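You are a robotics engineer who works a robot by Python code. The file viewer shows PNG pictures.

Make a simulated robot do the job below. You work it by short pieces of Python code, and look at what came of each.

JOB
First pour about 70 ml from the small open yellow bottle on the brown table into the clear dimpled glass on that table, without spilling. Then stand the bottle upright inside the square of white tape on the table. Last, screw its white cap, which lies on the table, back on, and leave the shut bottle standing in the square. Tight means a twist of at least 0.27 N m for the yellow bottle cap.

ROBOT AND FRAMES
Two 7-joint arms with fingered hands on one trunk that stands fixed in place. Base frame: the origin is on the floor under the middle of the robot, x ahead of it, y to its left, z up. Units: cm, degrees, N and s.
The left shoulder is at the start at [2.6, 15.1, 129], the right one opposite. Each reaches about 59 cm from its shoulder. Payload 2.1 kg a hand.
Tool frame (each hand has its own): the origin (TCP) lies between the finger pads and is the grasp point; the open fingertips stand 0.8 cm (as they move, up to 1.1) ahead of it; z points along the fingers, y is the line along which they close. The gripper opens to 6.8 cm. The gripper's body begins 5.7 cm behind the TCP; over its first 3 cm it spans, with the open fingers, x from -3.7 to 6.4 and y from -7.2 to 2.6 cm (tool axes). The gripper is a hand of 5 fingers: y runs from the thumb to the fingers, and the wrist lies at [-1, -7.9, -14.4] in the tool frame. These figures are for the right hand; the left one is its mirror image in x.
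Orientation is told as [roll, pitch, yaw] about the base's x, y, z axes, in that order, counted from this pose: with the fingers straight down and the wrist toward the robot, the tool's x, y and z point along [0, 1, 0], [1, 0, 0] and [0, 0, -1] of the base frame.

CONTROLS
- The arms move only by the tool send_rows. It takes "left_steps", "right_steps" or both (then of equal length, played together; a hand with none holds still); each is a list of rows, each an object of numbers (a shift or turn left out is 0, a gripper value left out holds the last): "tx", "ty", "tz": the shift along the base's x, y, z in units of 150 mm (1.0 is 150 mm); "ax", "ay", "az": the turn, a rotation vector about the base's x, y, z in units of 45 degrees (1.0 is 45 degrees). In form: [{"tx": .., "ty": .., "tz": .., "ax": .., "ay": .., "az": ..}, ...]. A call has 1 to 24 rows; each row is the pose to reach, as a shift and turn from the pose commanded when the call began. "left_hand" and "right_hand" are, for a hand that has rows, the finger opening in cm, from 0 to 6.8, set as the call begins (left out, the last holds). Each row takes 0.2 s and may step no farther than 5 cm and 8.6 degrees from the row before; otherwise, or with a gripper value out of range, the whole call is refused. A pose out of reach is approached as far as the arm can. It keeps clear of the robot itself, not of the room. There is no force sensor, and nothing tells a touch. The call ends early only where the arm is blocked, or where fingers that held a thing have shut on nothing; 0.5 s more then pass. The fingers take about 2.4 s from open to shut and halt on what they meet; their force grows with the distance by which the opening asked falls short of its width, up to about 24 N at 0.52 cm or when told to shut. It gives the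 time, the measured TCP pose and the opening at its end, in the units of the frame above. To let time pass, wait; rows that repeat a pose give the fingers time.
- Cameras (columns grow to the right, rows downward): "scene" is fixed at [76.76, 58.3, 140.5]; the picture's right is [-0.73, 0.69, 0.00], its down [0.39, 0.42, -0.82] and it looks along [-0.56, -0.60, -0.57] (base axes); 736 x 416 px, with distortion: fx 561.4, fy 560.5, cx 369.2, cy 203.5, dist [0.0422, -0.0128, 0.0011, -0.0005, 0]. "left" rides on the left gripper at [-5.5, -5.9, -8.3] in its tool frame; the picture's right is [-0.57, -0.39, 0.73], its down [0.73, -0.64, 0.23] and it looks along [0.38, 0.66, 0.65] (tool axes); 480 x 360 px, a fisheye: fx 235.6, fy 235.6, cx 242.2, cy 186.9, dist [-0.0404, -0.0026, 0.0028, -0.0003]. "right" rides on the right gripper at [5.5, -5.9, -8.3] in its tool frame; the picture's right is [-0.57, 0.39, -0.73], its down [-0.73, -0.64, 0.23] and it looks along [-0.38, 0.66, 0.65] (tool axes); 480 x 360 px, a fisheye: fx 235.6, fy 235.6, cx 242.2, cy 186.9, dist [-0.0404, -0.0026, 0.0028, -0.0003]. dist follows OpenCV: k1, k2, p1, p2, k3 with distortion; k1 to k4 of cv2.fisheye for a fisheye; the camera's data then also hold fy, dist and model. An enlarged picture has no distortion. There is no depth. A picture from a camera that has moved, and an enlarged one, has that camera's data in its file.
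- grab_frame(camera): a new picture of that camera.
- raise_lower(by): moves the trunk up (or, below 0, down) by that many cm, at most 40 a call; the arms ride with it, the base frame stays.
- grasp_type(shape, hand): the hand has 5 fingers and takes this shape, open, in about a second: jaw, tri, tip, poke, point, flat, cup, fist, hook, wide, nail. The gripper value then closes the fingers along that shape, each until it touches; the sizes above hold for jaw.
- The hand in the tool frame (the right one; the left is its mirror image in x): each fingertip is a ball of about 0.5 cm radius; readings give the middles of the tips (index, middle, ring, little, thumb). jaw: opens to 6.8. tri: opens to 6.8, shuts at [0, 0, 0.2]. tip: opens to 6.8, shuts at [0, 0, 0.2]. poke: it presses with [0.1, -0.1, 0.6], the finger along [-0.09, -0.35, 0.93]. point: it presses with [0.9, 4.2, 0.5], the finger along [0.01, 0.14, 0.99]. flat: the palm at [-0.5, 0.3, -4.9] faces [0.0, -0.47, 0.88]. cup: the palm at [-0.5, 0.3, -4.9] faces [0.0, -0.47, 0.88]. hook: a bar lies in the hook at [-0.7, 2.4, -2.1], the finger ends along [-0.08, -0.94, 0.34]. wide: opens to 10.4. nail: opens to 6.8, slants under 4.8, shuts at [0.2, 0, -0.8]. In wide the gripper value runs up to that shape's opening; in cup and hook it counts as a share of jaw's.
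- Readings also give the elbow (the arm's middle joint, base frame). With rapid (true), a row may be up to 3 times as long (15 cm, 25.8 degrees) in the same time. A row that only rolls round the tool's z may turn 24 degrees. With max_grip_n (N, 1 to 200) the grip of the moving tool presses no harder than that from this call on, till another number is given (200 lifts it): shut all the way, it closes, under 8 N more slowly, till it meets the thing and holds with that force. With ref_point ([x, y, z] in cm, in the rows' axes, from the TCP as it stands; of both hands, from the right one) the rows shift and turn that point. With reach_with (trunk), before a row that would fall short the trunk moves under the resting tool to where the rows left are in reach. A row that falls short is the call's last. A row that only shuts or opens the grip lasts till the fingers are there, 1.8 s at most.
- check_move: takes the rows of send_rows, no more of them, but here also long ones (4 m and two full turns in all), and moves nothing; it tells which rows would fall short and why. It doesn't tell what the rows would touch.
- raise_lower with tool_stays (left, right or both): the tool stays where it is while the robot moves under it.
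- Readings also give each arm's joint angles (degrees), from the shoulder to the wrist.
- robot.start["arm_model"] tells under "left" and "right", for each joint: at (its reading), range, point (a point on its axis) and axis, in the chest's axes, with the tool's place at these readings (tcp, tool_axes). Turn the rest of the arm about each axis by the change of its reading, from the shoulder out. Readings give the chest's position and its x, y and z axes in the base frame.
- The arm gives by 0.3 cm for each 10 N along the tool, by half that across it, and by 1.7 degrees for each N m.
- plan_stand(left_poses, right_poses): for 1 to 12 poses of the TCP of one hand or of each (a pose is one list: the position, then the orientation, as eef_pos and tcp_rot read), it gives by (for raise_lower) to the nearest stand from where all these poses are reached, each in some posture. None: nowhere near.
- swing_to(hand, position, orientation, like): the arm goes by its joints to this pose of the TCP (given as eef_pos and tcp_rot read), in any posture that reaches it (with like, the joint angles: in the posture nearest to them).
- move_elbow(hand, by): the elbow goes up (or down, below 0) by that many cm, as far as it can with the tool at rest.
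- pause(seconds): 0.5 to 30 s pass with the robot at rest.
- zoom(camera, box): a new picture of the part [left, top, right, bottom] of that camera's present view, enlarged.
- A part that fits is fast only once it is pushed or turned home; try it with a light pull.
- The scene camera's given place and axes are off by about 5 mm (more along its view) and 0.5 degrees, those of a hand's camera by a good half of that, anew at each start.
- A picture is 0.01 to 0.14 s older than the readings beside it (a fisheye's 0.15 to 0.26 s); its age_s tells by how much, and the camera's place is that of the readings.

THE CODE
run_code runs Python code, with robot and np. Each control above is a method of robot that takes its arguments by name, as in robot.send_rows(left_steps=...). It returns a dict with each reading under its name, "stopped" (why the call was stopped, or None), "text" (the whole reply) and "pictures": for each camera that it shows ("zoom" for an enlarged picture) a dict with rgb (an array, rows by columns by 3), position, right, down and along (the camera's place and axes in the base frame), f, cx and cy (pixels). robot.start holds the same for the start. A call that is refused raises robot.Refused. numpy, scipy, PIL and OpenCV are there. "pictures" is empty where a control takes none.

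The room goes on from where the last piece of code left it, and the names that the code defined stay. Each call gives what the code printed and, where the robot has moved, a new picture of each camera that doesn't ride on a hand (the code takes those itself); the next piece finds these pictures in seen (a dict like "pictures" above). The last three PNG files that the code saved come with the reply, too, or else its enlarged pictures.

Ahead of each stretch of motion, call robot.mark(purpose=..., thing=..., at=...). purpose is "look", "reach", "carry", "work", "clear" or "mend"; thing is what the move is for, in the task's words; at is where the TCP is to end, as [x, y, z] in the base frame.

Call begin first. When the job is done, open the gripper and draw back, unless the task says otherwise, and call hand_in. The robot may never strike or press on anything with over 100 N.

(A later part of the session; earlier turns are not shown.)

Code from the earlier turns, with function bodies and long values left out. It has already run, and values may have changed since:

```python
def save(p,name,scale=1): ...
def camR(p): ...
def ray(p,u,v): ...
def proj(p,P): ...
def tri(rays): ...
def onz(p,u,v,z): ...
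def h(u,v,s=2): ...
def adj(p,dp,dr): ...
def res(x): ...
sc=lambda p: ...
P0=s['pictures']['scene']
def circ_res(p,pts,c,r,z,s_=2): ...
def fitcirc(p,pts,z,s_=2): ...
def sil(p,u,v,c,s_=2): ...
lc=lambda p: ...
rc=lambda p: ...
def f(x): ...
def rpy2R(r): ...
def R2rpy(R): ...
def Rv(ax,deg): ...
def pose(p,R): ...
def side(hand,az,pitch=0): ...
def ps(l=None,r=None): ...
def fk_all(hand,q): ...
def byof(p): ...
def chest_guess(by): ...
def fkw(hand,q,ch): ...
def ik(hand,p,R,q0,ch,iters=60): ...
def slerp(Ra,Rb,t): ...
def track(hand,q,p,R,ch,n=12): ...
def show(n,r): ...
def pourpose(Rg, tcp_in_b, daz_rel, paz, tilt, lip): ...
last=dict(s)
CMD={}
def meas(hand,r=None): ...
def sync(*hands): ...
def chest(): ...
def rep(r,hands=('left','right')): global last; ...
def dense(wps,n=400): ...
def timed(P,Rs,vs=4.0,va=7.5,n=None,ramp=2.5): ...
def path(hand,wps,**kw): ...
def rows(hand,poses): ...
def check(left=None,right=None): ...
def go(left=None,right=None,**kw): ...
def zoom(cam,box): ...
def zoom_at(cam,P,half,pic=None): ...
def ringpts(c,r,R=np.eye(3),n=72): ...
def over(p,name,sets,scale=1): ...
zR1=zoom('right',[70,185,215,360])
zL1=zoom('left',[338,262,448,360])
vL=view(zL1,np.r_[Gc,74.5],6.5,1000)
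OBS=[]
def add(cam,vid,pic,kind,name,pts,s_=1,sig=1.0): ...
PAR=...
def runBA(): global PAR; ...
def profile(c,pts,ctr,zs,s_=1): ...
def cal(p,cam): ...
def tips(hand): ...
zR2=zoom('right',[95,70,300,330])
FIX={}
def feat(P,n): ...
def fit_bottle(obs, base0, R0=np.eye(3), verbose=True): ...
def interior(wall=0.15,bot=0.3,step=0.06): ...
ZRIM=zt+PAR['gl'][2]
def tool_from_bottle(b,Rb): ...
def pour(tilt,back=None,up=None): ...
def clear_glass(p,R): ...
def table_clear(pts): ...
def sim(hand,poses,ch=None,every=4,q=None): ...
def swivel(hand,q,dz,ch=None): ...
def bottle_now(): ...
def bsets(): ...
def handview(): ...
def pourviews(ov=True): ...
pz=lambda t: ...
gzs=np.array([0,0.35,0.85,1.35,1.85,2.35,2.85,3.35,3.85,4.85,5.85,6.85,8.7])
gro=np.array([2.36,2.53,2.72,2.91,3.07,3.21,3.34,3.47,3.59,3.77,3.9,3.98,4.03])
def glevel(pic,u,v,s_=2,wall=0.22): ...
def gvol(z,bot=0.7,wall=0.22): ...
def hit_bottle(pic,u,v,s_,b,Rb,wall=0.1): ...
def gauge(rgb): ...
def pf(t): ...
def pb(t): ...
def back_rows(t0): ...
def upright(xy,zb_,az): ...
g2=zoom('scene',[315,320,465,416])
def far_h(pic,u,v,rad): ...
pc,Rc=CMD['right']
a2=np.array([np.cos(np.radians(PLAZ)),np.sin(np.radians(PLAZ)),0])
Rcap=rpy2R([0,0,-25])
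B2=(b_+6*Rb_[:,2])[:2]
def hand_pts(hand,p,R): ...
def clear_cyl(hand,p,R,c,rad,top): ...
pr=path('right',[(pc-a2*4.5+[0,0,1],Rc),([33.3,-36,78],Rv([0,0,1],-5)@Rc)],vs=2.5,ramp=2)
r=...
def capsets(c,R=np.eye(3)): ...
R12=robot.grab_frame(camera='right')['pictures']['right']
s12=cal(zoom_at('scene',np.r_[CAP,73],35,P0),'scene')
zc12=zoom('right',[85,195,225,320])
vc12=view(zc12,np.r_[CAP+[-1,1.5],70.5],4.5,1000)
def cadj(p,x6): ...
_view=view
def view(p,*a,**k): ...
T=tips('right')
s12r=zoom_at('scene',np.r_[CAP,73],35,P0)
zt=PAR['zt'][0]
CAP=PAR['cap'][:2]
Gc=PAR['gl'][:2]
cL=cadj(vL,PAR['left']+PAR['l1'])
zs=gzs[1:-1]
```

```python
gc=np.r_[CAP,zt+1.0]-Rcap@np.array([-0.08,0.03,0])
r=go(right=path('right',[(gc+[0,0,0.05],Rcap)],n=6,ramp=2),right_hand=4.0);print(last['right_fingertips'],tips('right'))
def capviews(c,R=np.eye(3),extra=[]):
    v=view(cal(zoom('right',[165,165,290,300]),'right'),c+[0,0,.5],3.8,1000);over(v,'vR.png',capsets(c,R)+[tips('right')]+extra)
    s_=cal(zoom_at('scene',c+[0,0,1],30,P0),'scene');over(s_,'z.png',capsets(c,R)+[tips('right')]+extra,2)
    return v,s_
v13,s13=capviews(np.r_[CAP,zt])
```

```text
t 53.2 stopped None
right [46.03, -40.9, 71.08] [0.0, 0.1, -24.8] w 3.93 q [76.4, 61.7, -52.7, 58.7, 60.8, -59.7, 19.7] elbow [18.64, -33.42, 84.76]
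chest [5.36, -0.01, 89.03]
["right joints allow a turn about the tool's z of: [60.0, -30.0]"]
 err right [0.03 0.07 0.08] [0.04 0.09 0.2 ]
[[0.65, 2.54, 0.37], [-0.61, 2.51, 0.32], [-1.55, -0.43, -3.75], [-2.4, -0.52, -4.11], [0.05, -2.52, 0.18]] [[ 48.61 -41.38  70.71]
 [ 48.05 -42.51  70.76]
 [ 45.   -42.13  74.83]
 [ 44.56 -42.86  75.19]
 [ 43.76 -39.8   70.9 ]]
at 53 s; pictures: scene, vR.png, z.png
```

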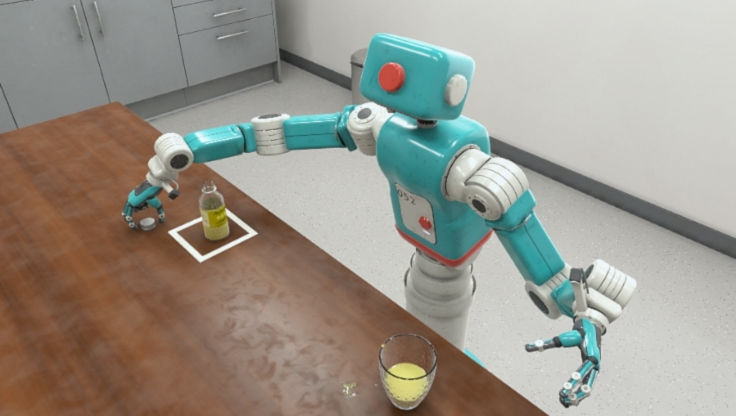

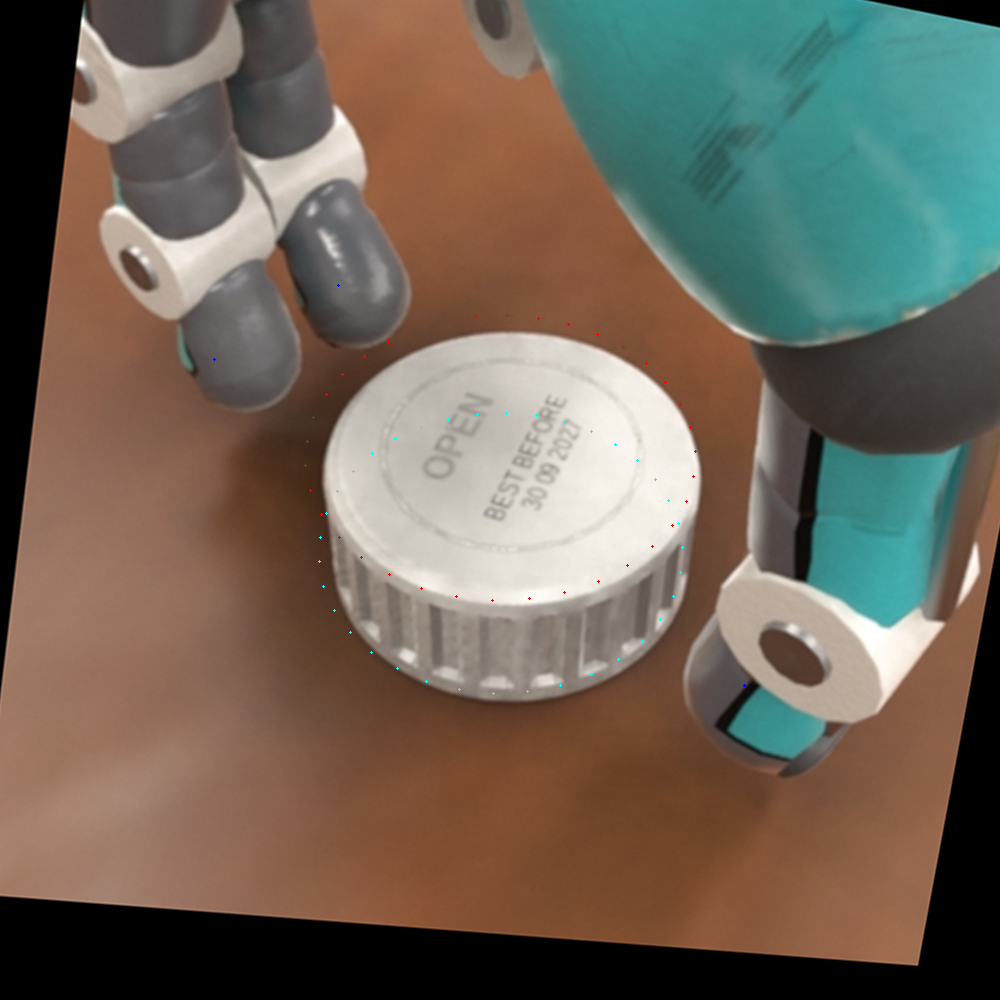

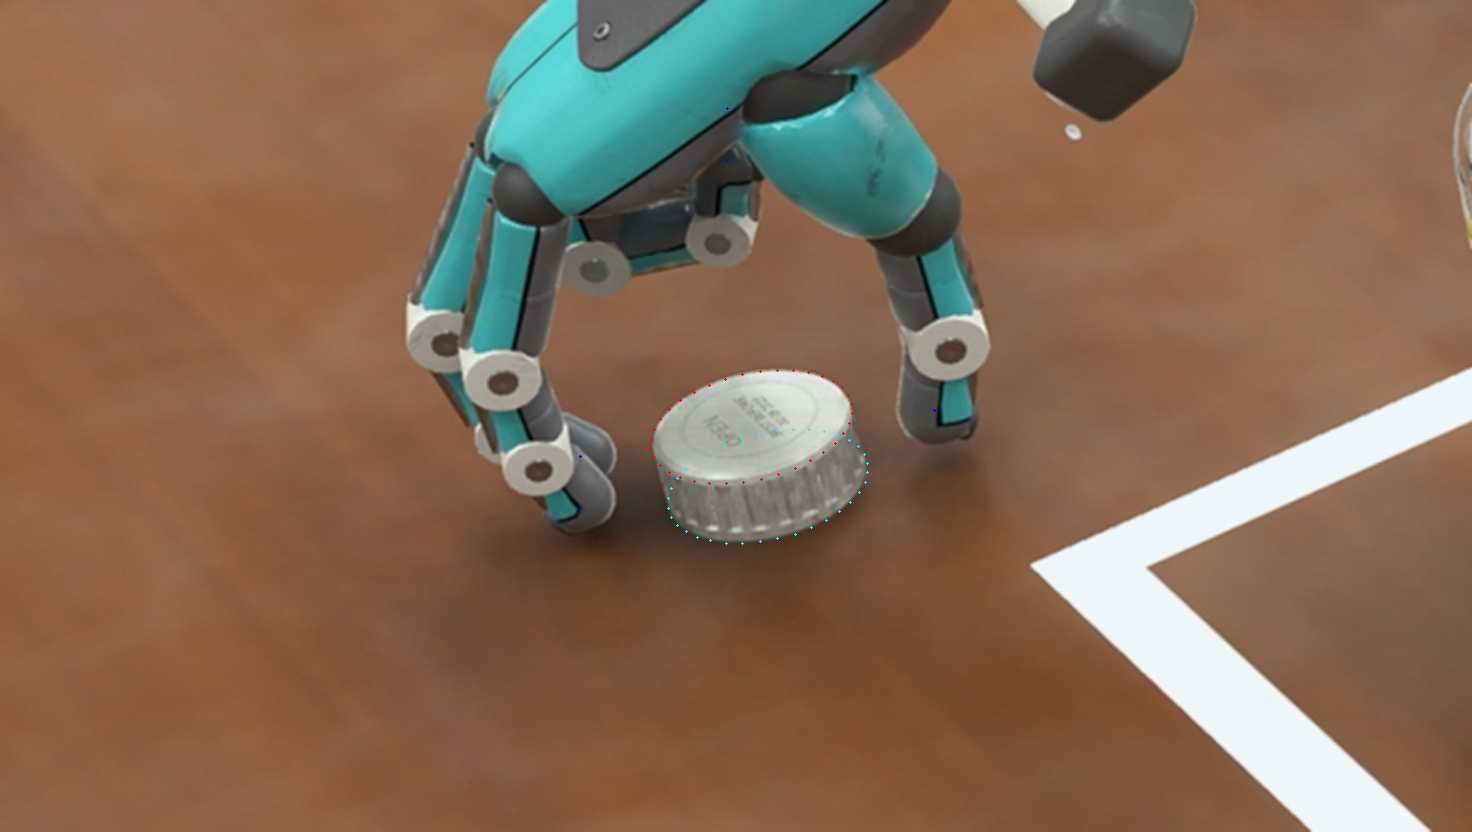

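```python
g2_=CMD['right'][0]+[0,0,-0.25]-0.08*Rcap[:,0]
r=go(right=[(g2_,Rcap)])
r=go(right=[(g2_,Rcap)],right_hand=0.0,max_grip_n=12);print(last['right_fingertips'],tips('right'))
v14,s14=capviews(np.r_[CAP,zt])
```

```text
t 53.9 stopped None
right [46.07, -40.97, 70.76] [0.0, 0.0, -24.8] w 3.93 q [75.9, 61.7, -52.7, 58.5, 60.9, -59.1, 19.6] elbow [18.39, -33.67, 84.33]
chest [5.35, 0.0, 89.03]
["right joints allow a turn about the tool's z of: [60.0, -30.0]"]
 err right [0.1  0.07 0.01] [0.  0.  0.2]
t 55.4 stopped None
right [46.06, -40.98, 70.73] [0.0, 0.1, -24.8] w 2.15 q [75.9, 61.7, -52.7, 58.5, 60.9, -59.1, 19.6] elbow [18.39, -33.67, 84.33]
chest [5.36, -0.01, 89.03]
["right joints allow a turn about the tool's z of: [60.0, -30.0]"]
 err right [ 0.09  0.06 -0.02] [0.04 0.09 0.2 ]
[[0.63, 1.49, 0.23], [-0.75, 1.58, 0.17], [-1.66, -0.37, -4.0], [-2.46, -0.55, -4.38], [-0.03, -1.59, 0.21]] [[ 47.68 -41.03  70.5 ]
 [ 47.18 -42.32  70.56]
 [ 45.03 -42.33  74.73]
 [ 44.54 -42.99  75.11]
 [ 44.6  -40.34  70.52]]
at 55 s; pictures: scene, vR.png, z.png
```

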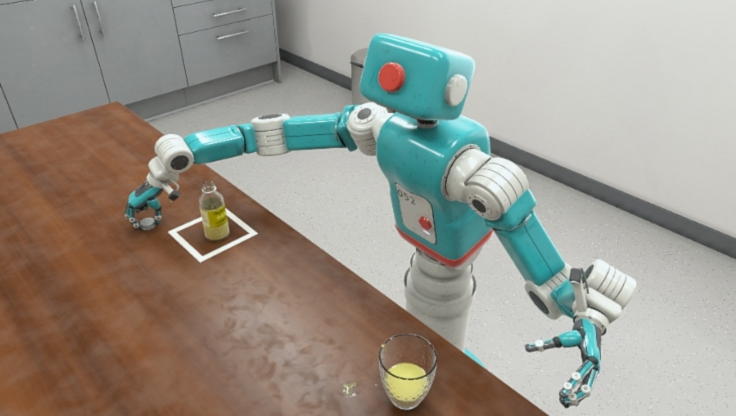

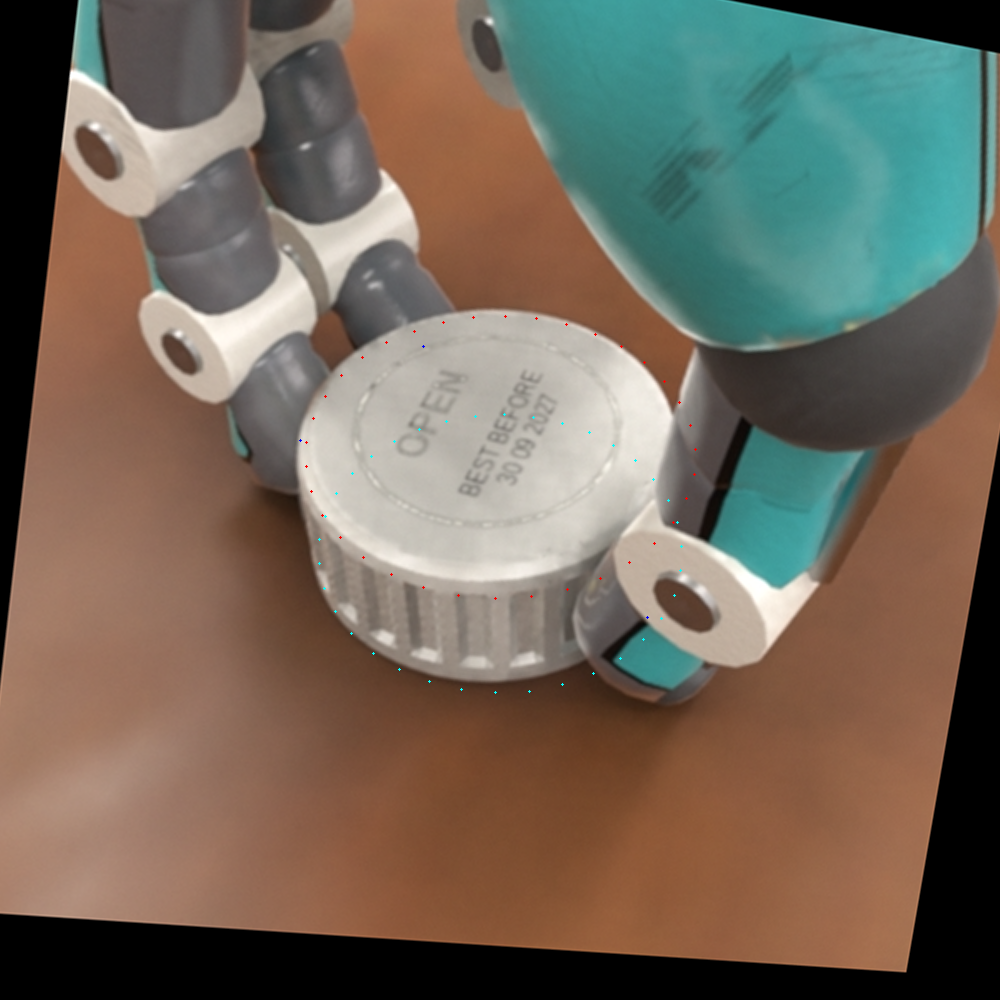

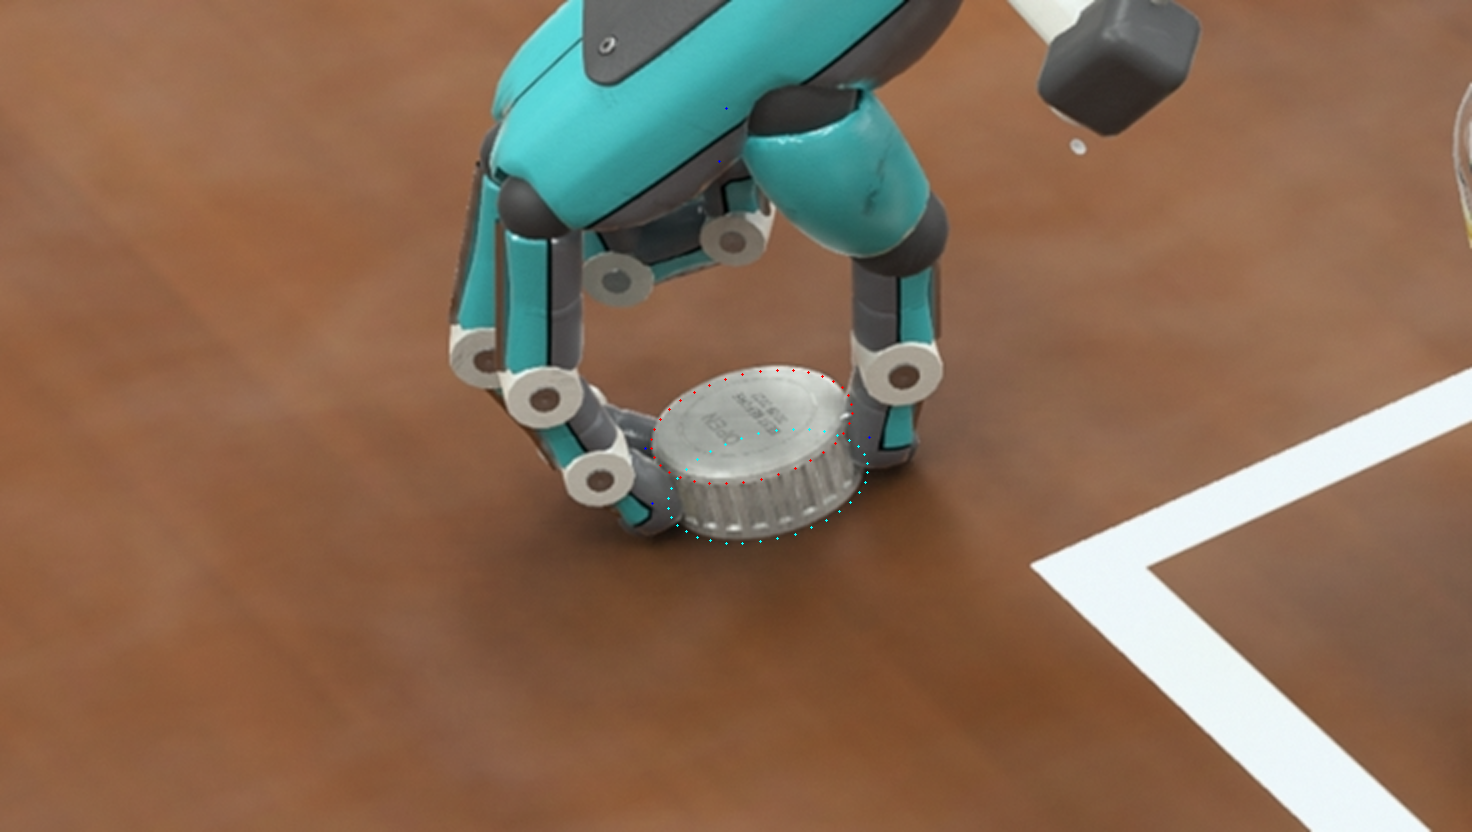

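```python
def Rd(yaw): return rpy2R([0,0,yaw])
LAZ=-95;RL=side('left',LAZ,15);aL=np.array([np.cos(np.radians(LAZ)),np.sin(np.radians(LAZ)),0])
gl_=np.r_[B2,zt+4.8]+0.2*aL
pl=path('left',[([34,27,88],side('left',-55,18)),([38.5,5,88],side('left',-80,18)),([38,-12,82],side('left',-92,16)),(gl_-aL*6+[0,0,1.5],RL)],vs=4.2,va=7.5)
print(len(pl));ql=sim('left',pl+[(gl_,RL)],every=2);print([clear_cyl('left',*x,Gc,4.05,ZRIM) for x in pl]);check(left=pl+[(gl_,RL)])
ZC=zt+12.06+0.15-1.12+0.78
for y0 in (50,70,85):
    pr=path('right',[(CMD['right'][0]+[-0.5,0.3,6],Rd(-20)),(np.r_[B2+[4.5,-5.5],ZC+3],Rd((y0-25)/2)),(np.r_[B2,ZC+2.2],Rd(y0))],vs=3,va=7.5)
    sc_=[(np.r_[B2,ZC],Rd(y)) for y in np.arange(y0,-140,-20)]
    print('y0',y0,len(pr),len(sc_));check(right=pr[1::2]+sc_);print(len(pr[1::2]))
q=sim('right',pr+sc_,every=2)
```

```text
20
0 [28.28 38.49 82.  ] [ -5.  27.  73. 128.  70. -70.  61.] 0.0 elb [ 2.33 27.43 70.93] wr [12.22 37.65 85.46] tbl 15.6
2 [30.78 34.5  85.29] [ -1.  37.  68. 128.  75. -73.  67.] 0.0 elb [ 4.11 30.27 72.82] wr [14.87 36.84 88.76] tbl 15.3
4 [33.5  28.46 87.89] [  5.  47.  56. 129.  81. -71.  72.] 0.0 elb [ 6.58 32.66 75.16] wr [18.66 34.63 91.39] tbl 14.2
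6 [35.84 20.9  88.  ] [ 12.  54.  36. 132.  80. -62.  79.] 0.01 elb [ 8.95 33.84 76.98] wr [22.62 30.05 91.54] tbl 12.9
8 [37.66 13.15 88.  ] [ 33.  61.   3. 134.  70. -52.  92.] 0.0 elb [13.07 34.48 79.72] wr [25.92 24.11 91.57] tbl 11.3
10 [38.5   5.23 88.  ] [ 55.  46. -22. 133.  57. -60.  99.] 0.01 elb [19.39 30.44 78.47] wr [28.22 17.59 91.51] tbl 6.1
12 [38.36 -2.5  86.33] [ 59.  30. -36. 129.  44. -61. 101.] 0.01 elb [22.75 25.05 76.63] wr [29.54 10.98 89.64] tbl 3.0
14 [38.08 -9.74 83.01] [ 58.  16. -46. 119.  32. -55.  99.] 0.01 elb [23.45 19.71 74.58] wr [30.39  4.47 86.09] tbl 0.8
16 [ 37.82 -16.98  79.68] [ 56.   2. -54. 103.  22. -46.  98.] 0.01 elb [23.07 14.09 73.53] wr [30.78 -2.39 82.58] tbl -0.0
18 [ 37.59 -22.58  76.65] [ 54.  -9. -58.  85.  15. -36.  97.] 0.0 elb [22.12  9.57 73.6 ] wr [30.88 -7.82 79.44] tbl 0.5
20 [ 37.04 -29.25  74.75] [ 63. -22. -69.  57.   2. -23. 118.] 2.19 elb [22.51  4.9  76.84] wr [ 31.2  -13.48  76.83] tbl 3.3
[11.1, 10.2, 9.3, 9.1, 7.6, 6.4, 6.4, 6.4, 7.0, 8.4, 9.6, 10.0, 10.5, 11.4, 13.1, 15.5, 18.3, 21.4, 23.3, 23.9]
every row is in reach
left fingertips at the last pose, as now bent (base frame): [[40.8, -29.7, 75.0], [40.9, -29.5, 74.0], [40.9, -29.0, 73.0], [40.8, -27.5, 72.3], [33.1, -28.9, 74.7]]
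y0 50 15 10
every row is in reach
right fingertips at the last pose, as now bent (base frame): [[36.6, -30.6, 81.6], [35.5, -29.8, 81.6], [36.1, -27.7, 85.8], [35.5, -27.1, 86.2], [38.1, -27.8, 81.6]]
7
y0 70 17 11
every row is in reach
right fingertips at the last pose, as now bent (base frame): [[36.6, -30.6, 81.6], [35.5, -29.8, 81.6], [36.1, -27.7, 85.8], [35.5, -27.1, 86.2], [38.1, -27.8, 81.6]]
8
y0 85 19 12
every row is in reach
right fingertips at the last pose, as now bent (base frame): [[36.4, -30.5, 81.6], [35.4, -29.7, 81.6], [36.2, -27.6, 85.8], [35.7, -27.0, 86.2], [38.2, -27.9, 81.6]]
9
0 [ 45.93 -41.03  71.33] [ 77.  61. -53.  57.  61. -60.  18.] 0.01 elb [ 18.77 -33.11  84.69] wr [ 38.3  -38.63  85.71] tbl 11.5
2 [ 45.58 -40.82  75.96] [ 84.  63. -51.  59.  63. -68.  13.] 0.0 elb [ 18.67 -33.46  86.33] wr [ 37.82 -38.89  90.35] tbl 13.5
4 [ 44.41 -39.36  80.76] [ 90.  65. -48.  62.  71. -76.  -1.] 0.0 elb [ 18.21 -33.86  87.92] wr [ 36.42 -39.25  95.15] tbl 15.1
6 [ 43.27 -37.39  83.3 ] [ 94.  65. -46.  63.  78. -83. -14.] 0.0 elb [ 18.09 -33.95  88.7 ] wr [ 35.51 -39.29  97.69] tbl 15.9
8 [ 42.2  -35.53  84.59] [ 96.  65. -45.  62.  85. -89. -26.] 0.0 elb [ 18.26 -33.84  89.11] wr [ 35.16 -39.31  98.97] tbl 16.2
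10 [ 41.14 -33.98  84.82] [ 96.  64. -43.  61.  91. -95. -38.] 0.0 elb [ 18.56 -33.66  89.19] wr [ 35.28 -39.41  99.21] tbl 16.2
12 [ 40.   -32.49  84.79] [  96.   62.  -43.   60.   96. -101.  -49.] 0.0 elb [ 18.98 -33.4   89.19] wr [ 35.69 -39.2   99.18] tbl 16.1
14 [ 38.79 -30.99  84.63] [  96.   61.  -43.   60.  101. -108.  -59.] 0.0 elb [ 19.44 -33.1   89.08] wr [ 36.29 -38.57  99.02] tbl 15.9
16 [ 37.54 -29.57  84.25] [  95.   59.  -43.   61.  105. -114.  -67.] 0.0 elb [ 19.89 -32.79  88.83] wr [ 37.03 -37.54  98.64] tbl 15.5
18 [ 37.05 -29.05  84.02] [  97.   60.  -49.   61.  109. -114.  -71.] 0.02 elb [ 19.76 -32.88  89.14] wr [ 37.35 -37.03  98.41] tbl 15.8
20 [ 37.05 -29.05  81.82] [ 87.  71. -47.  78. 111. -96. -53.] 0.0 elb [ 16.15 -34.92  87.9 ] wr [ 34.6  -36.65  96.21] tbl 15.9
22 [ 37.05 -29.05  81.82] [ 83.  84. -49. 101.  97. -75.  -8.] 0.0 elb [ 11.63 -36.41  88.81] wr [ 30.29 -33.3   96.21] tbl 18.9
24 [ 37.05 -29.05  81.82] [ 85.  83. -50. 116.  71. -85.  45.] 0.0 elb [ 12.18 -36.29  88.73] wr [ 29.14 -27.97  96.21] tbl 18.6
26 [ 37.05 -29.05  81.82] [  92.   69.  -57.  115.   56. -114.   84.] 0.03 elb [ 16.92 -34.57  88.21] wr [ 31.69 -23.14  96.21] tbl 15.9
27 [ 37.05 -29.05  81.82] [ 124.   65.  -96.  108.   67. -114.  108.] 0.18 elb [ 18.02 -33.6   92.49] wr [ 34.03 -21.66  96.21] tbl 19.5
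28 [ 37.05 -29.05  81.82] [ 137.   56. -117.   99.   80. -114.  127.] 0.02 elb [ 19.46 -31.73  95.58] wr [ 36.74 -21.07  96.21] tbl 21.0
30 [ 37.05 -29.05  81.82] [ 141.   40. -136.   75.  107. -114.  153.] 0.02 elb [ 22.32 -27.63  98.17] wr [ 41.94 -22.74  96.21] tbl 21.2
at 55 s; pictures: scene
```

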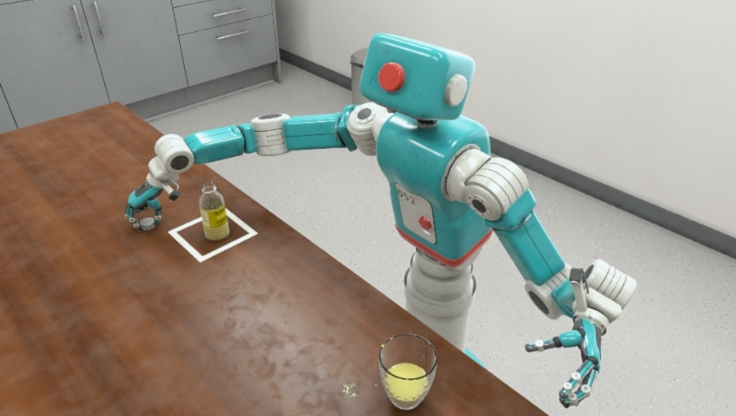

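```python
LAZ=-92;RL=side('left',LAZ,17);aL=np.array([np.cos(np.radians(LAZ)),np.sin(np.radians(LAZ)),0])
gl_=np.r_[B2,zt+5.0]+0.2*aL
pl=path('left',[([34,27,88],side('left',-55,18)),([38.5,5,88.5],side('left',-80,18)),([38,-13,84],side('left',-90,17)),(gl_-aL*6+[0,0,2.5],RL)],vs=4.2,va=7.5)
print(len(pl))
for dz in (4,7):
    print(dz);ql=sim('left',pl+[(gl_,RL)],every=2,q=swivel('left',np.array(last['left_joint angles']),dz))
```

```text
20
4
0 [28.28 38.49 81.99] [-26.  33.  73. 128.  75. -50.  68.] 0.0 elb [-2.98 29.21 74.93] wr [12.22 37.65 85.45] tbl 16.5
2 [30.79 34.48 85.2 ] [-24.  43.  72. 128.  81. -53.  71.] 0.0 elb [-0.91 32.   76.82] wr [14.89 36.83 88.67] tbl 17.4
4 [33.51 28.43 87.83] [-21.  56.  66. 129.  88. -52.  74.] 0.0 elb [ 2.21 34.63 79.42] wr [18.68 34.62 91.33] tbl 17.4
6 [35.85 20.89 88.25] [-18.  70.  52. 132.  86. -41.  82.] 0.01 elb [ 5.52 36.46 82.93] wr [22.67 30.08 91.79] tbl 16.9
8 [37.67 13.13 88.44] [-18.  94.  39. 134.  66. -22. 112.] 0.01 elb [10.32 36.98 90.17] wr [26.01 24.18 91.99] tbl 18.2
10 [38.5  5.2 88.5] [-40. 115.  59. 133.  32. -22. 154.] 0.0 elb [16.79 34.23 94.17] wr [28.23 17.56 92.01] tbl 18.6
12 [38.38 -2.68 87.44] [-55. 133.  71. 129.  20. -31. 167.] 0.01 elb [22.85 29.62 94.13] wr [29.34 10.64 90.84] tbl 17.4
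14 [ 38.11 -10.27  85.03] [-65. 146.  77. 120.  13. -38. 170.] 4.3 elb [26.29 25.45 92.15] wr [30.79  5.9  88.92] tbl 15.5
15 [ 37.95 -13.99  83.59] [-65. 146.  78. 117.   9. -42. 171.] 11.24 elb [26.29 25.45 92.18] wr [31.83  6.11 89.28] tbl 15.8
16 [ 37.74 -17.5   81.71] [-65. 146.  78. 115.   6. -47. 171.] 17.71 elb [26.29 25.45 92.18] wr [32.29  6.23 89.38] tbl 15.9
17 [ 37.48 -20.76  79.44] [-65. 146.  77. 115.   3. -53. 171.] 23.82 elb [26.29 25.45 92.16] wr [32.39  6.3  89.15] tbl 15.7
18 [ 37.31 -22.64  77.96] [-65. 146.  77. 115.   1. -57. 171.] 27.39 elb [26.29 25.46 92.13] wr [32.34  6.32 88.91] tbl 15.5
19 [ 37.26 -23.25  77.45] [-65. 146.  76. 116.   1. -59. 171.] 28.56 elb [26.29 25.46 92.12] wr [32.31  6.33 88.82] tbl 15.4
20 [ 37.05 -29.25  74.95] [-65. 146.  76. 117.  -0. -73. 171.] 39.01 elb [26.29 25.46 92.11] wr [31.72  6.17 88.7 ] tbl 15.2
7
0 [28.28 38.49 81.99] [-38.  36.  74. 128.  76. -39.  72.] 0.0 elb [-5.05 30.09 77.85] wr [12.22 37.65 85.45] tbl 16.5
2 [30.79 34.48 85.2 ] [-38.  46.  76. 128.  85. -43.  73.] 0.0 elb [-2.83 32.69 79.6 ] wr [14.89 36.83 88.67] tbl 17.7
4 [33.51 28.43 87.83] [-35.  59.  73. 129.  92. -43.  74.] 0.0 elb [ 0.7  35.19 81.86] wr [18.68 34.62 91.33] tbl 18.3
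6 [35.85 20.89 88.25] [-34.  73.  65. 132.  88. -34.  83.] 0.01 elb [ 4.76 36.83 84.95] wr [22.67 30.08 91.79] tbl 17.7
8 [37.67 13.13 88.44] [-36.  93.  58. 134.  67. -23. 110.] 0.01 elb [10.4  36.99 89.7 ] wr [26.01 24.17 91.98] tbl 18.1
10 [38.5  5.2 88.5] [-47. 113.  67. 133.  37. -24. 146.] 0.0 elb [16.95 34.44 93.05] wr [28.23 17.56 92.01] tbl 18.6
12 [38.38 -2.68 87.44] [-60. 132.  77. 129.  24. -32. 160.] 0.01 elb [23.01 29.84 92.97] wr [29.34 10.64 90.84] tbl 17.4
14 [ 38.11 -10.27  85.03] [-65. 146.  77. 120.  13. -38. 170.] 4.3 elb [26.29 25.45 92.15] wr [30.79  5.9  88.92] tbl 15.5
15 [ 37.95 -13.99  83.59] [-65. 146.  78. 117.   9. -42. 171.] 11.24 elb [26.29 25.45 92.18] wr [31.83  6.11 89.28] tbl 15.8
16 [ 37.74 -17.5   81.71] [-65. 146.  78. 115.   6. -47. 171.] 17.71 elb [26.29 25.45 92.18] wr [32.29  6.23 89.38] tbl 15.9
17 [ 37.48 -20.76  79.44] [-65. 146.  77. 115.   3. -53. 171.] 23.82 elb [26.29 25.45 92.16] wr [32.39  6.3  89.15] tbl 15.7
18 [ 37.31 -22.64  77.96] [-65. 146.  77. 115.   1. -57. 171.] 27.39 elb [26.29 25.46 92.13] wr [32.34  6.32 88.91] tbl 15.5
19 [ 37.26 -23.25  77.45] [-65. 146.  76. 116.   1. -59. 171.] 28.56 elb [26.29 25.46 92.12] wr [32.31  6.33 88.82] tbl 15.4
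20 [ 37.05 -29.25  74.95] [-65. 146.  76. 117.  -0. -73. 171.] 39.01 elb [26.29 25.46 92.11] wr [31.72  6.17 88.7 ] tbl 15.2
at 55 s; pictures: none, as the robot has not moved
```

```python
Y0=80
pr=path('right',[(CMD['right'][0]+[-0.4,0.3,6],Rd(-20)),(np.r_[B2+[4.5,-5.5],ZC+3],Rd(25)),(np.r_[B2,ZC+2.2],Rd(Y0))],vs=3,va=7.5)
pl=path('left',[([34.5,28,88],side('left',-42,18)),([41,10,89],side('left',-62,18)),([41,-1,88.5],side('left',-72,18))],n=len(pr))
print(len(pl));ql=sim('left',pl,every=2);print([clear_cyl('left',*x,Gc,4.05,ZRIM) for x in pl]);check(pl,pr)
print([clear_cyl('right',*x,B2,2.37,82.1) for x in pr])
pl2=timed(*dense([pl[-1],(np.array([38.8,-14,84.]),side('left',-85,17)),(gl_-aL*6+[0,0,2.5],RL)]),vs=3.5,va=7)
for dz in (4,6):
    print(dz);sim('left',pl2+[(gl_,RL)],every=2,q=swivel('left',ql,dz))
```

```text
18
0 [28.22 38.58 81.9 ] [ -5.  27.  73. 128.  69. -69.  61.] 0.02 elb [ 2.28 27.27 70.83] wr [12.15 37.52 85.34] tbl 15.6
2 [30.36 35.46 84.5 ] [ -2.  33.  68. 132.  68. -72.  70.] 0.0 elb [ 3.66 29.21 71.97] wr [14.28 35.85 87.98] tbl 15.2
4 [32.95 31.08 87.15] [  3.  42.  59. 135.  67. -73.  81.] 0.0 elb [ 5.77 31.49 73.83] wr [17.04 33.35 90.65] tbl 14.5
6 [35.45 26.04 88.21] [  8.  49.  46. 138.  63. -70.  90.] 0.0 elb [ 7.85 32.99 75.61] wr [19.93 30.21 91.72] tbl 13.5
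8 [37.98 20.9  88.64] [ 18.  58.  26. 138.  57. -64. 101.] 0.01 elb [10.44 34.28 78.07] wr [23.   26.71 92.15] tbl 12.5
10 [40.08 15.56 88.9 ] [ 40.  60.  -2. 136.  50. -62. 110.] 0.0 elb [14.36 34.14 79.94] wr [25.76 22.84 92.41] tbl 10.4
12 [41.    9.91 89.  ] [ 55.  49. -19. 135.  44. -68. 112.] 0.0 elb [18.87 31.31 79.21] wr [27.45 18.55 92.51] tbl 7.0
14 [41.    4.16 88.84] [ 62.  38. -29. 133.  37. -72. 113.] 0.0 elb [22.24 27.68 78.57] wr [28.31 14.03 92.35] tbl 5.0
16 [41.   -0.43 88.54] [ 66.  29. -37. 129.  32. -73. 113.] 0.0 elb [24.22 24.48 78.29] wr [29.05 10.31 92.05] tbl 4.4
17 [41.  -1.  88.5] [ 66.  28. -37. 128.  32. -73. 113.] 0.01 elb [24.42 24.07 78.27] wr [29.14  9.85 92.01] tbl 4.3
[11.2, 10.3, 9.2, 8.7, 8.6, 7.9, 6.9, 6.8, 7.0, 7.1, 7.7, 8.2, 9.3, 10.6, 11.5, 12.2, 12.8, 13.0]
every row is in reach
left fingertips at the last pose, as now bent (base frame): [[44.7, 0.0, 88.8], [44.7, 0.3, 87.7], [44.5, 0.9, 86.7], [43.9, 2.2, 86.2], [37.3, -2.2, 88.4]]
right fingertips at the last pose, as now bent (base frame): [[36.7, -27.5, 83.8], [38.0, -27.6, 83.8], [38.6, -29.7, 88.0], [39.3, -30.0, 88.4], [36.8, -30.6, 83.8]]
[3.2, 3.0, 3.2, 4.3, 5.8, 6.2, 5.8, 5.4, 5.0, 4.7, 4.3, 3.3, 2.5, 2.0, 1.7, 1.6, 1.6, 1.6]
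4
0 [40.89 -1.65 88.37] [ 78.  36. -52. 128.  32. -65. 126.] 0.01 elb [24.8  26.59 82.06] wr [29.14  9.33 91.87] tbl 8.1
2 [40.02 -6.75 86.99] [ 77.  26. -57. 123.  26. -64. 126.] 0.0 elb [26.23 23.   80.95] wr [29.31  5.26 90.39] tbl 7.0
4 [ 38.99 -12.89  84.53] [ 75.  15. -64. 114.  19. -58. 126.] 0.0 elb [26.86 18.6  79.51] wr [29.64  0.24 87.8 ] tbl 5.6
6 [ 38.03 -18.62  81.23] [ 72.   3. -69. 102.  13. -50. 125.] 0.0 elb [26.41 14.24 78.12] wr [29.76 -4.78 84.48] tbl 4.2
8 [ 37.34 -22.76  77.9 ] [ 69.  -5. -73.  88.   7. -41. 125.] 0.0 elb [25.34 10.91 77.11] wr [29.81 -8.5  81.16] tbl 3.2
10 [ 37.05 -29.25  74.95] [ 69. -22. -78.  59.  -3. -29. 134.] 1.33 elb [23.43  4.8  78.24] wr [ 30.17 -14.37  77.84] tbl 4.4
6
0 [40.89 -1.65 88.37] [ 84.  40. -60. 128.  32. -61. 132.] 0.01 elb [24.77 27.57 84.04] wr [29.14  9.33 91.87] tbl 10.1
2 [40.02 -6.75 86.99] [ 83.  29. -64. 123.  26. -61. 133.] 0.0 elb [26.5  23.95 82.89] wr [29.31  5.26 90.39] tbl 8.9
4 [ 38.99 -12.89  84.53] [ 81.  17. -69. 114.  19. -56. 133.] 0.0 elb [27.44 19.37 81.28] wr [29.64  0.24 87.8 ] tbl 7.3
6 [ 38.03 -18.62  81.23] [ 77.   5. -74. 102.  12. -49. 132.] 0.0 elb [27.18 14.79 79.62] wr [29.76 -4.78 84.48] tbl 5.7
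8 [ 37.34 -22.76  77.9 ] [ 73.  -4. -78.  88.   6. -41. 133.] 0.0 elb [26.14 11.29 78.33] wr [29.81 -8.5  81.16] tbl 4.4
10 [ 37.05 -29.25  74.95] [ 71. -22. -80.  59.  -3. -29. 138.] 0.97 elb [23.72  4.78 78.74] wr [ 30.03 -14.53  77.96] tbl 4.5
at 55 s; pictures: scene
```

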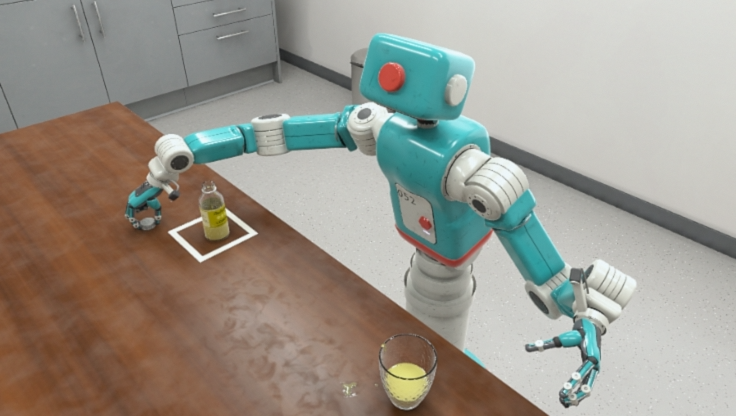

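```python
robot.mark(purpose='carry',thing='white cap',at=[float(B2[0]),float(B2[1]),float(ZC+2.2)])
r=go(pl,pr);print(last['right_fingertips'])
ct_=np.array([-0.08,0.05,0.78])
def cap_now():
    p,R=meas('right');return p+R@ct_,R@np.diag([1,-1,-1])
c,Rcn=cap_now()
v15,s15=capviews(c,Rcn,[ringpts(np.r_[B2,zt+12.06],1.21,n=30)])
```

```text
t 60.3 stopped None
left [41.03, -1.1, 88.52] [-71.9, -0.2, 18.4] w 6.78 q [64.5, 26.8, -35.2, 129.8, 31.1, -74.5, 111.2] elbow [23.93, 23.62, 77.91]
right [36.93, -29.11, 83.99] [0.0, 0.0, 80.0] w 1.95 q [94.1, 62.6, -45.3, 67.3, 109.2, -110.7, -64.6] elbow [18.78, -33.68, 88.75]
chest [5.28, -0.11, 89.18]
["left joints allow a turn about the tool's z of: [360.0, -90.0]", "right joints allow a turn about the tool's z of: [220.0, -10.0]"]
 err left [ 0.03 -0.1   0.02] [ 0.16 -0.16  0.4 ]
 err right [-0.12 -0.06 -0.03] [0. 0. 0.]
[[0.6, 1.47, 0.33], [-0.47, 1.5, 0.21], [-1.58, -0.33, -4.3], [-2.38, -0.24, -4.65], [0.05, -1.78, 0.14]]
at 60 s; pictures: scene, vR.png, z.png
```

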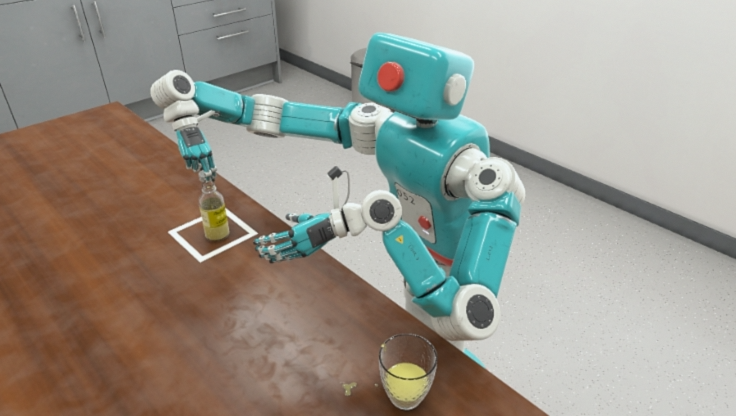

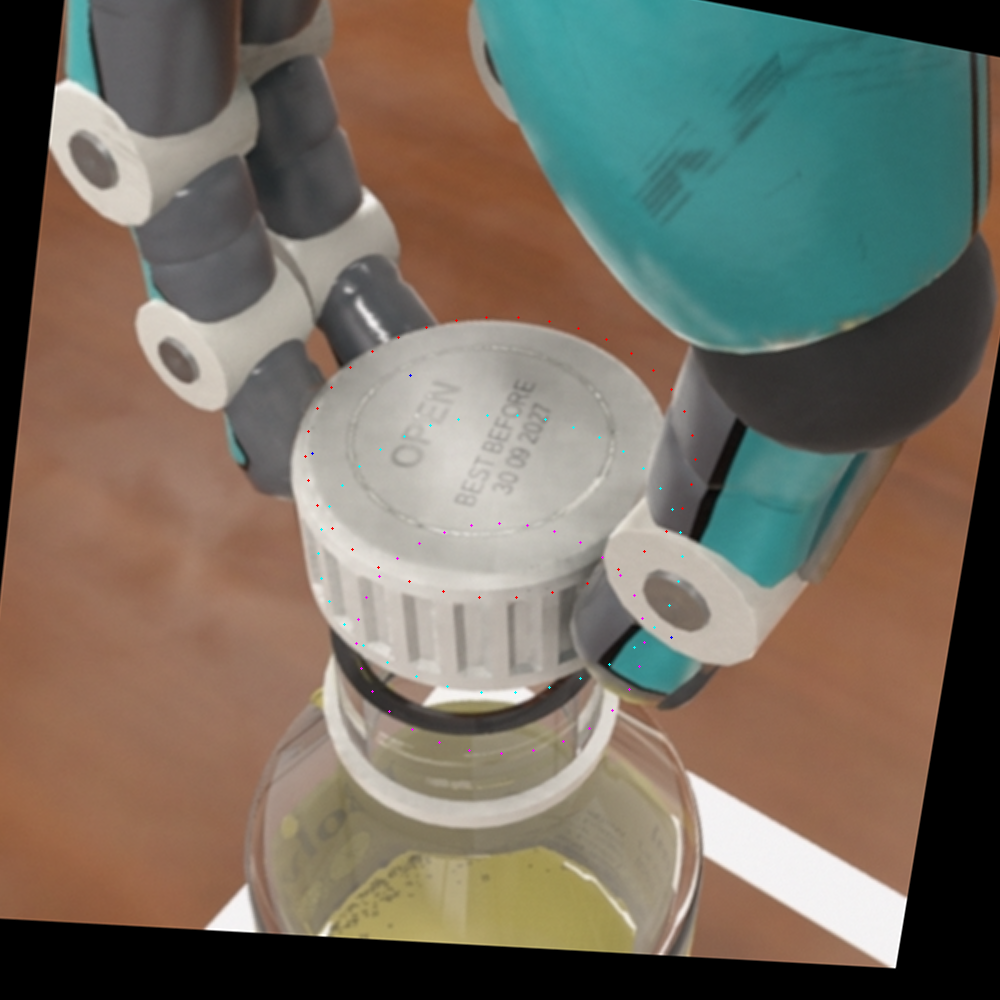

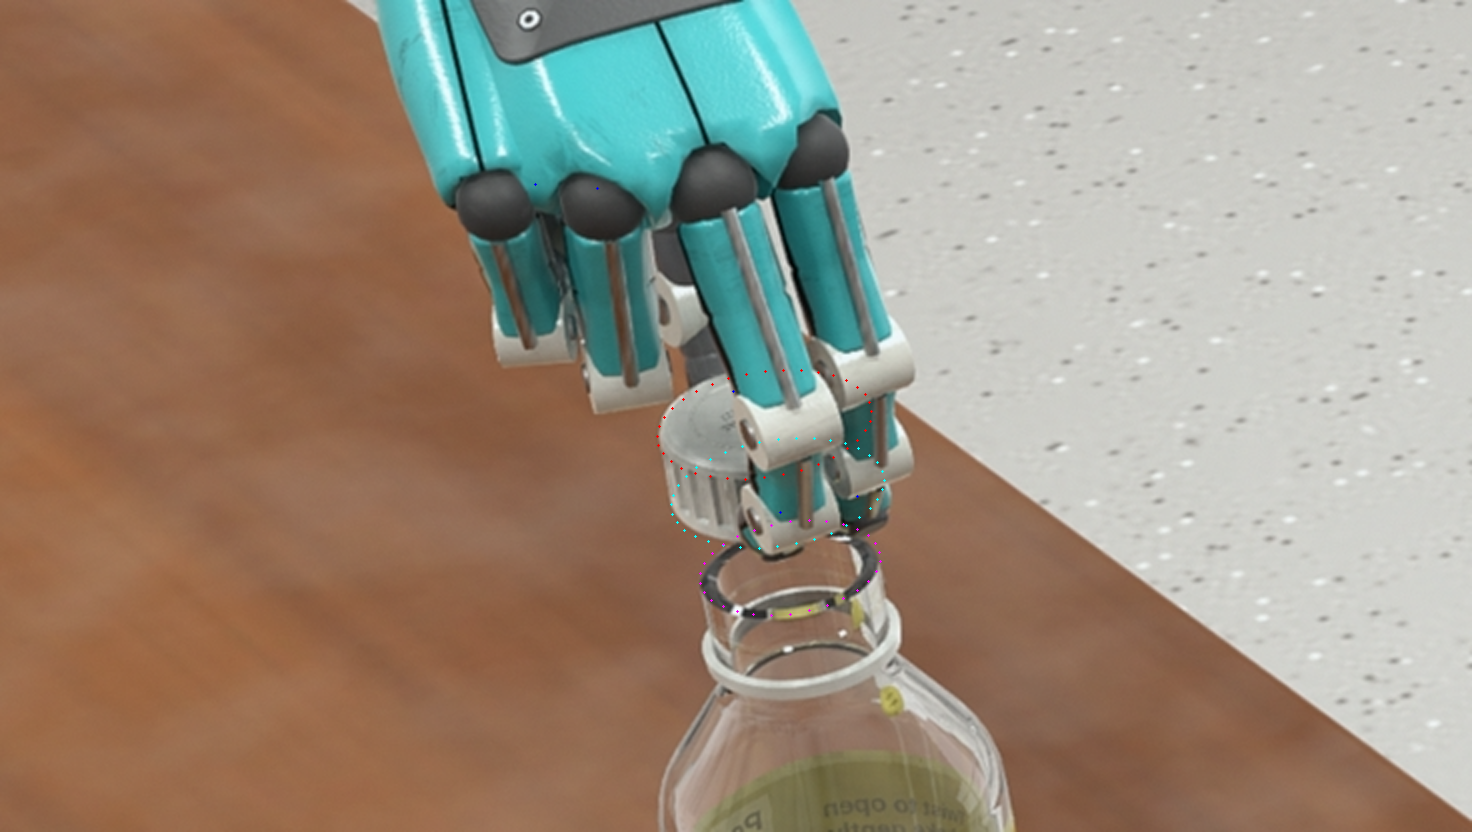

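```python
LAZ=-97;RL=side('left',LAZ,17);aL=np.array([np.cos(np.radians(LAZ)),np.sin(np.radians(LAZ)),0])
gl_=np.r_[B2,zt+5.0]+0.2*aL
robot.mark(purpose='reach',thing='small open yellow bottle',at=[float(v) for v in gl_.round(1)])
r=robot.move_elbow(hand='left',by=4.5);rep(r,['left'])
pl2=path('left',[(np.array([39,-14,84.]),side('left',-88,17)),(gl_-aL*6+[0,0,2.3],RL)],vs=3.3,va=7)
q=sim('left',pl2+[(gl_,RL)],every=2);check(left=pl2+[(gl_,RL)])
```

```text
t 61.1 stopped None
left [41.03, -1.09, 88.55] [-72.0, -0.2, 18.4] w 6.78 q [77.8, 38.5, -51.1, 129.8, 32.6, -65.6, 126.7] elbow [24.17, 27.18, 82.32]
chest [5.33, -0.18, 89.09]
0 [40.91 -1.58 88.39] [ 78.  37. -52. 128.  32. -64. 126.] 0.02 elb [24.62 26.65 82.14] wr [29.16  9.4  91.88] tbl 8.2
2 [40.18 -6.12 87.22] [ 77.  28. -56. 124.  28. -62. 125.] 0.0 elb [25.93 23.63 81.22] wr [29.58  5.98 90.62] tbl 7.3
4 [ 39.35 -11.61  85.11] [ 76.  18. -62. 115.  24. -56. 123.] 0.0 elb [26.72 19.89 80.02] wr [30.28  1.71 88.41] tbl 6.1
6 [ 38.6  -16.83  82.4 ] [ 74.   9. -67. 104.  21. -48. 121.] 0.0 elb [26.78 16.07 78.94] wr [30.9  -2.67 85.65] tbl 5.0
8 [ 37.98 -21.54  78.84] [ 71.  -1. -72.  90.  17. -37. 119.] 0.0 elb [26.07 12.34 77.94] wr [31.37 -6.83 82.1 ] tbl 4.0
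10 [ 37.76 -23.29  77.25] [ 70.  -5. -74.  83.  16. -32. 118.] 0.01 elb [25.65 10.84 77.69] wr [31.6  -8.39 80.52] tbl 3.7
11 [ 37.03 -29.25  74.95] [ 69. -22. -75.  57.   9. -23. 120.] 0.37 elb [23.43  4.67 78.33] wr [ 31.03 -14.19  78.11] tbl 4.5
every row is in reach
left fingertips at the last pose, as now bent (base frame): [[40.7, -29.9, 75.2], [40.9, -29.7, 74.2], [40.9, -29.1, 73.2], [40.9, -27.5, 72.6], [33.1, -28.7, 74.9]]
at 61 s; pictures: scene
```

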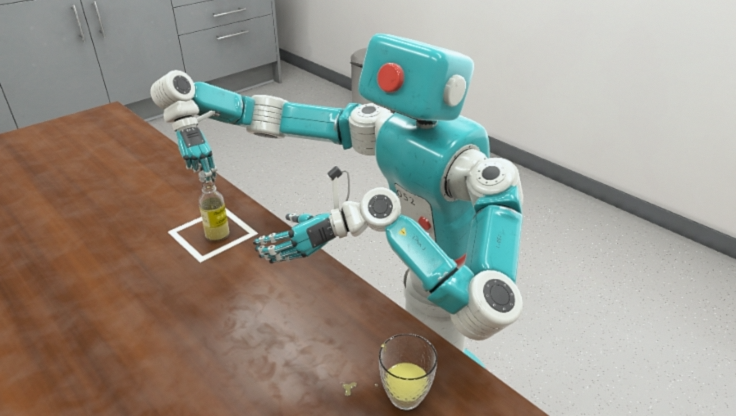

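```python
pl2=path('left',[(np.array([39,-13,84.]),side('left',-90,17)),(gl_-aL*5.5+[0,0,2.3],RL),(gl_,RL)],vs=2.8,va=7,ramp=3.5)
print([clear_cyl('left',*x,B2,2.37,82.1) for x in pl2])
r=go(left=pl2);print(meas('right')[0])
def bs(c=None,Rb=np.eye(3)):
    c=np.r_[B2,zt] if c is None else c
    return [ringpts(c+12.06*Rb[:,2],1.21,Rb,24),ringpts(c,2.32,Rb,36)]
def leftview(ov=True):
    v=view(cal(zoom('left',[180,40,410,330]),'left'),np.r_[B2,78],9.5,1100);c,Rcn=cap_now()
    over(v,'vL.png',bs()+capsets(c,Rcn)+[tips('left')] if ov else []);return v
l16=leftview()
s16=cal(zoom_at('scene',np.r_[B2,77],48,P0),'scene');over(s16,'z.png',bs()+[tips('left')],2)
p_,R_=meas('left');print('bottle axis in left tool',R_.T@(np.r_[B2,p_[2]]-p_))
```

```text
[24.3, 23.2, 21.5, 19.0, 16.6, 14.3, 12.0, 9.8, 7.7, 5.6, 3.5, 1.8, 1.0, 0.9, 0.9]
t 64.5 stopped None
left [36.98, -29.19, 74.89] [-73.1, 0.0, -7.0] w 6.78 q [73.7, -20.1, -82.6, 60.2, 4.2, -24.0, 135.2] elbow [24.39, 5.2, 79.45]
chest [5.49, -0.22, 89.1]
["left joints allow a turn about the tool's z of: [20.0, -20.0]"]
 err left [-0.05  0.06 -0.06] [-0.1   0.01 -0.  ]
[ 36.95 -29.12  83.98]
bottle axis in left tool [ 0.04  0.06 -0.14]
at 64 s; pictures: scene, vL.png, z.png
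```

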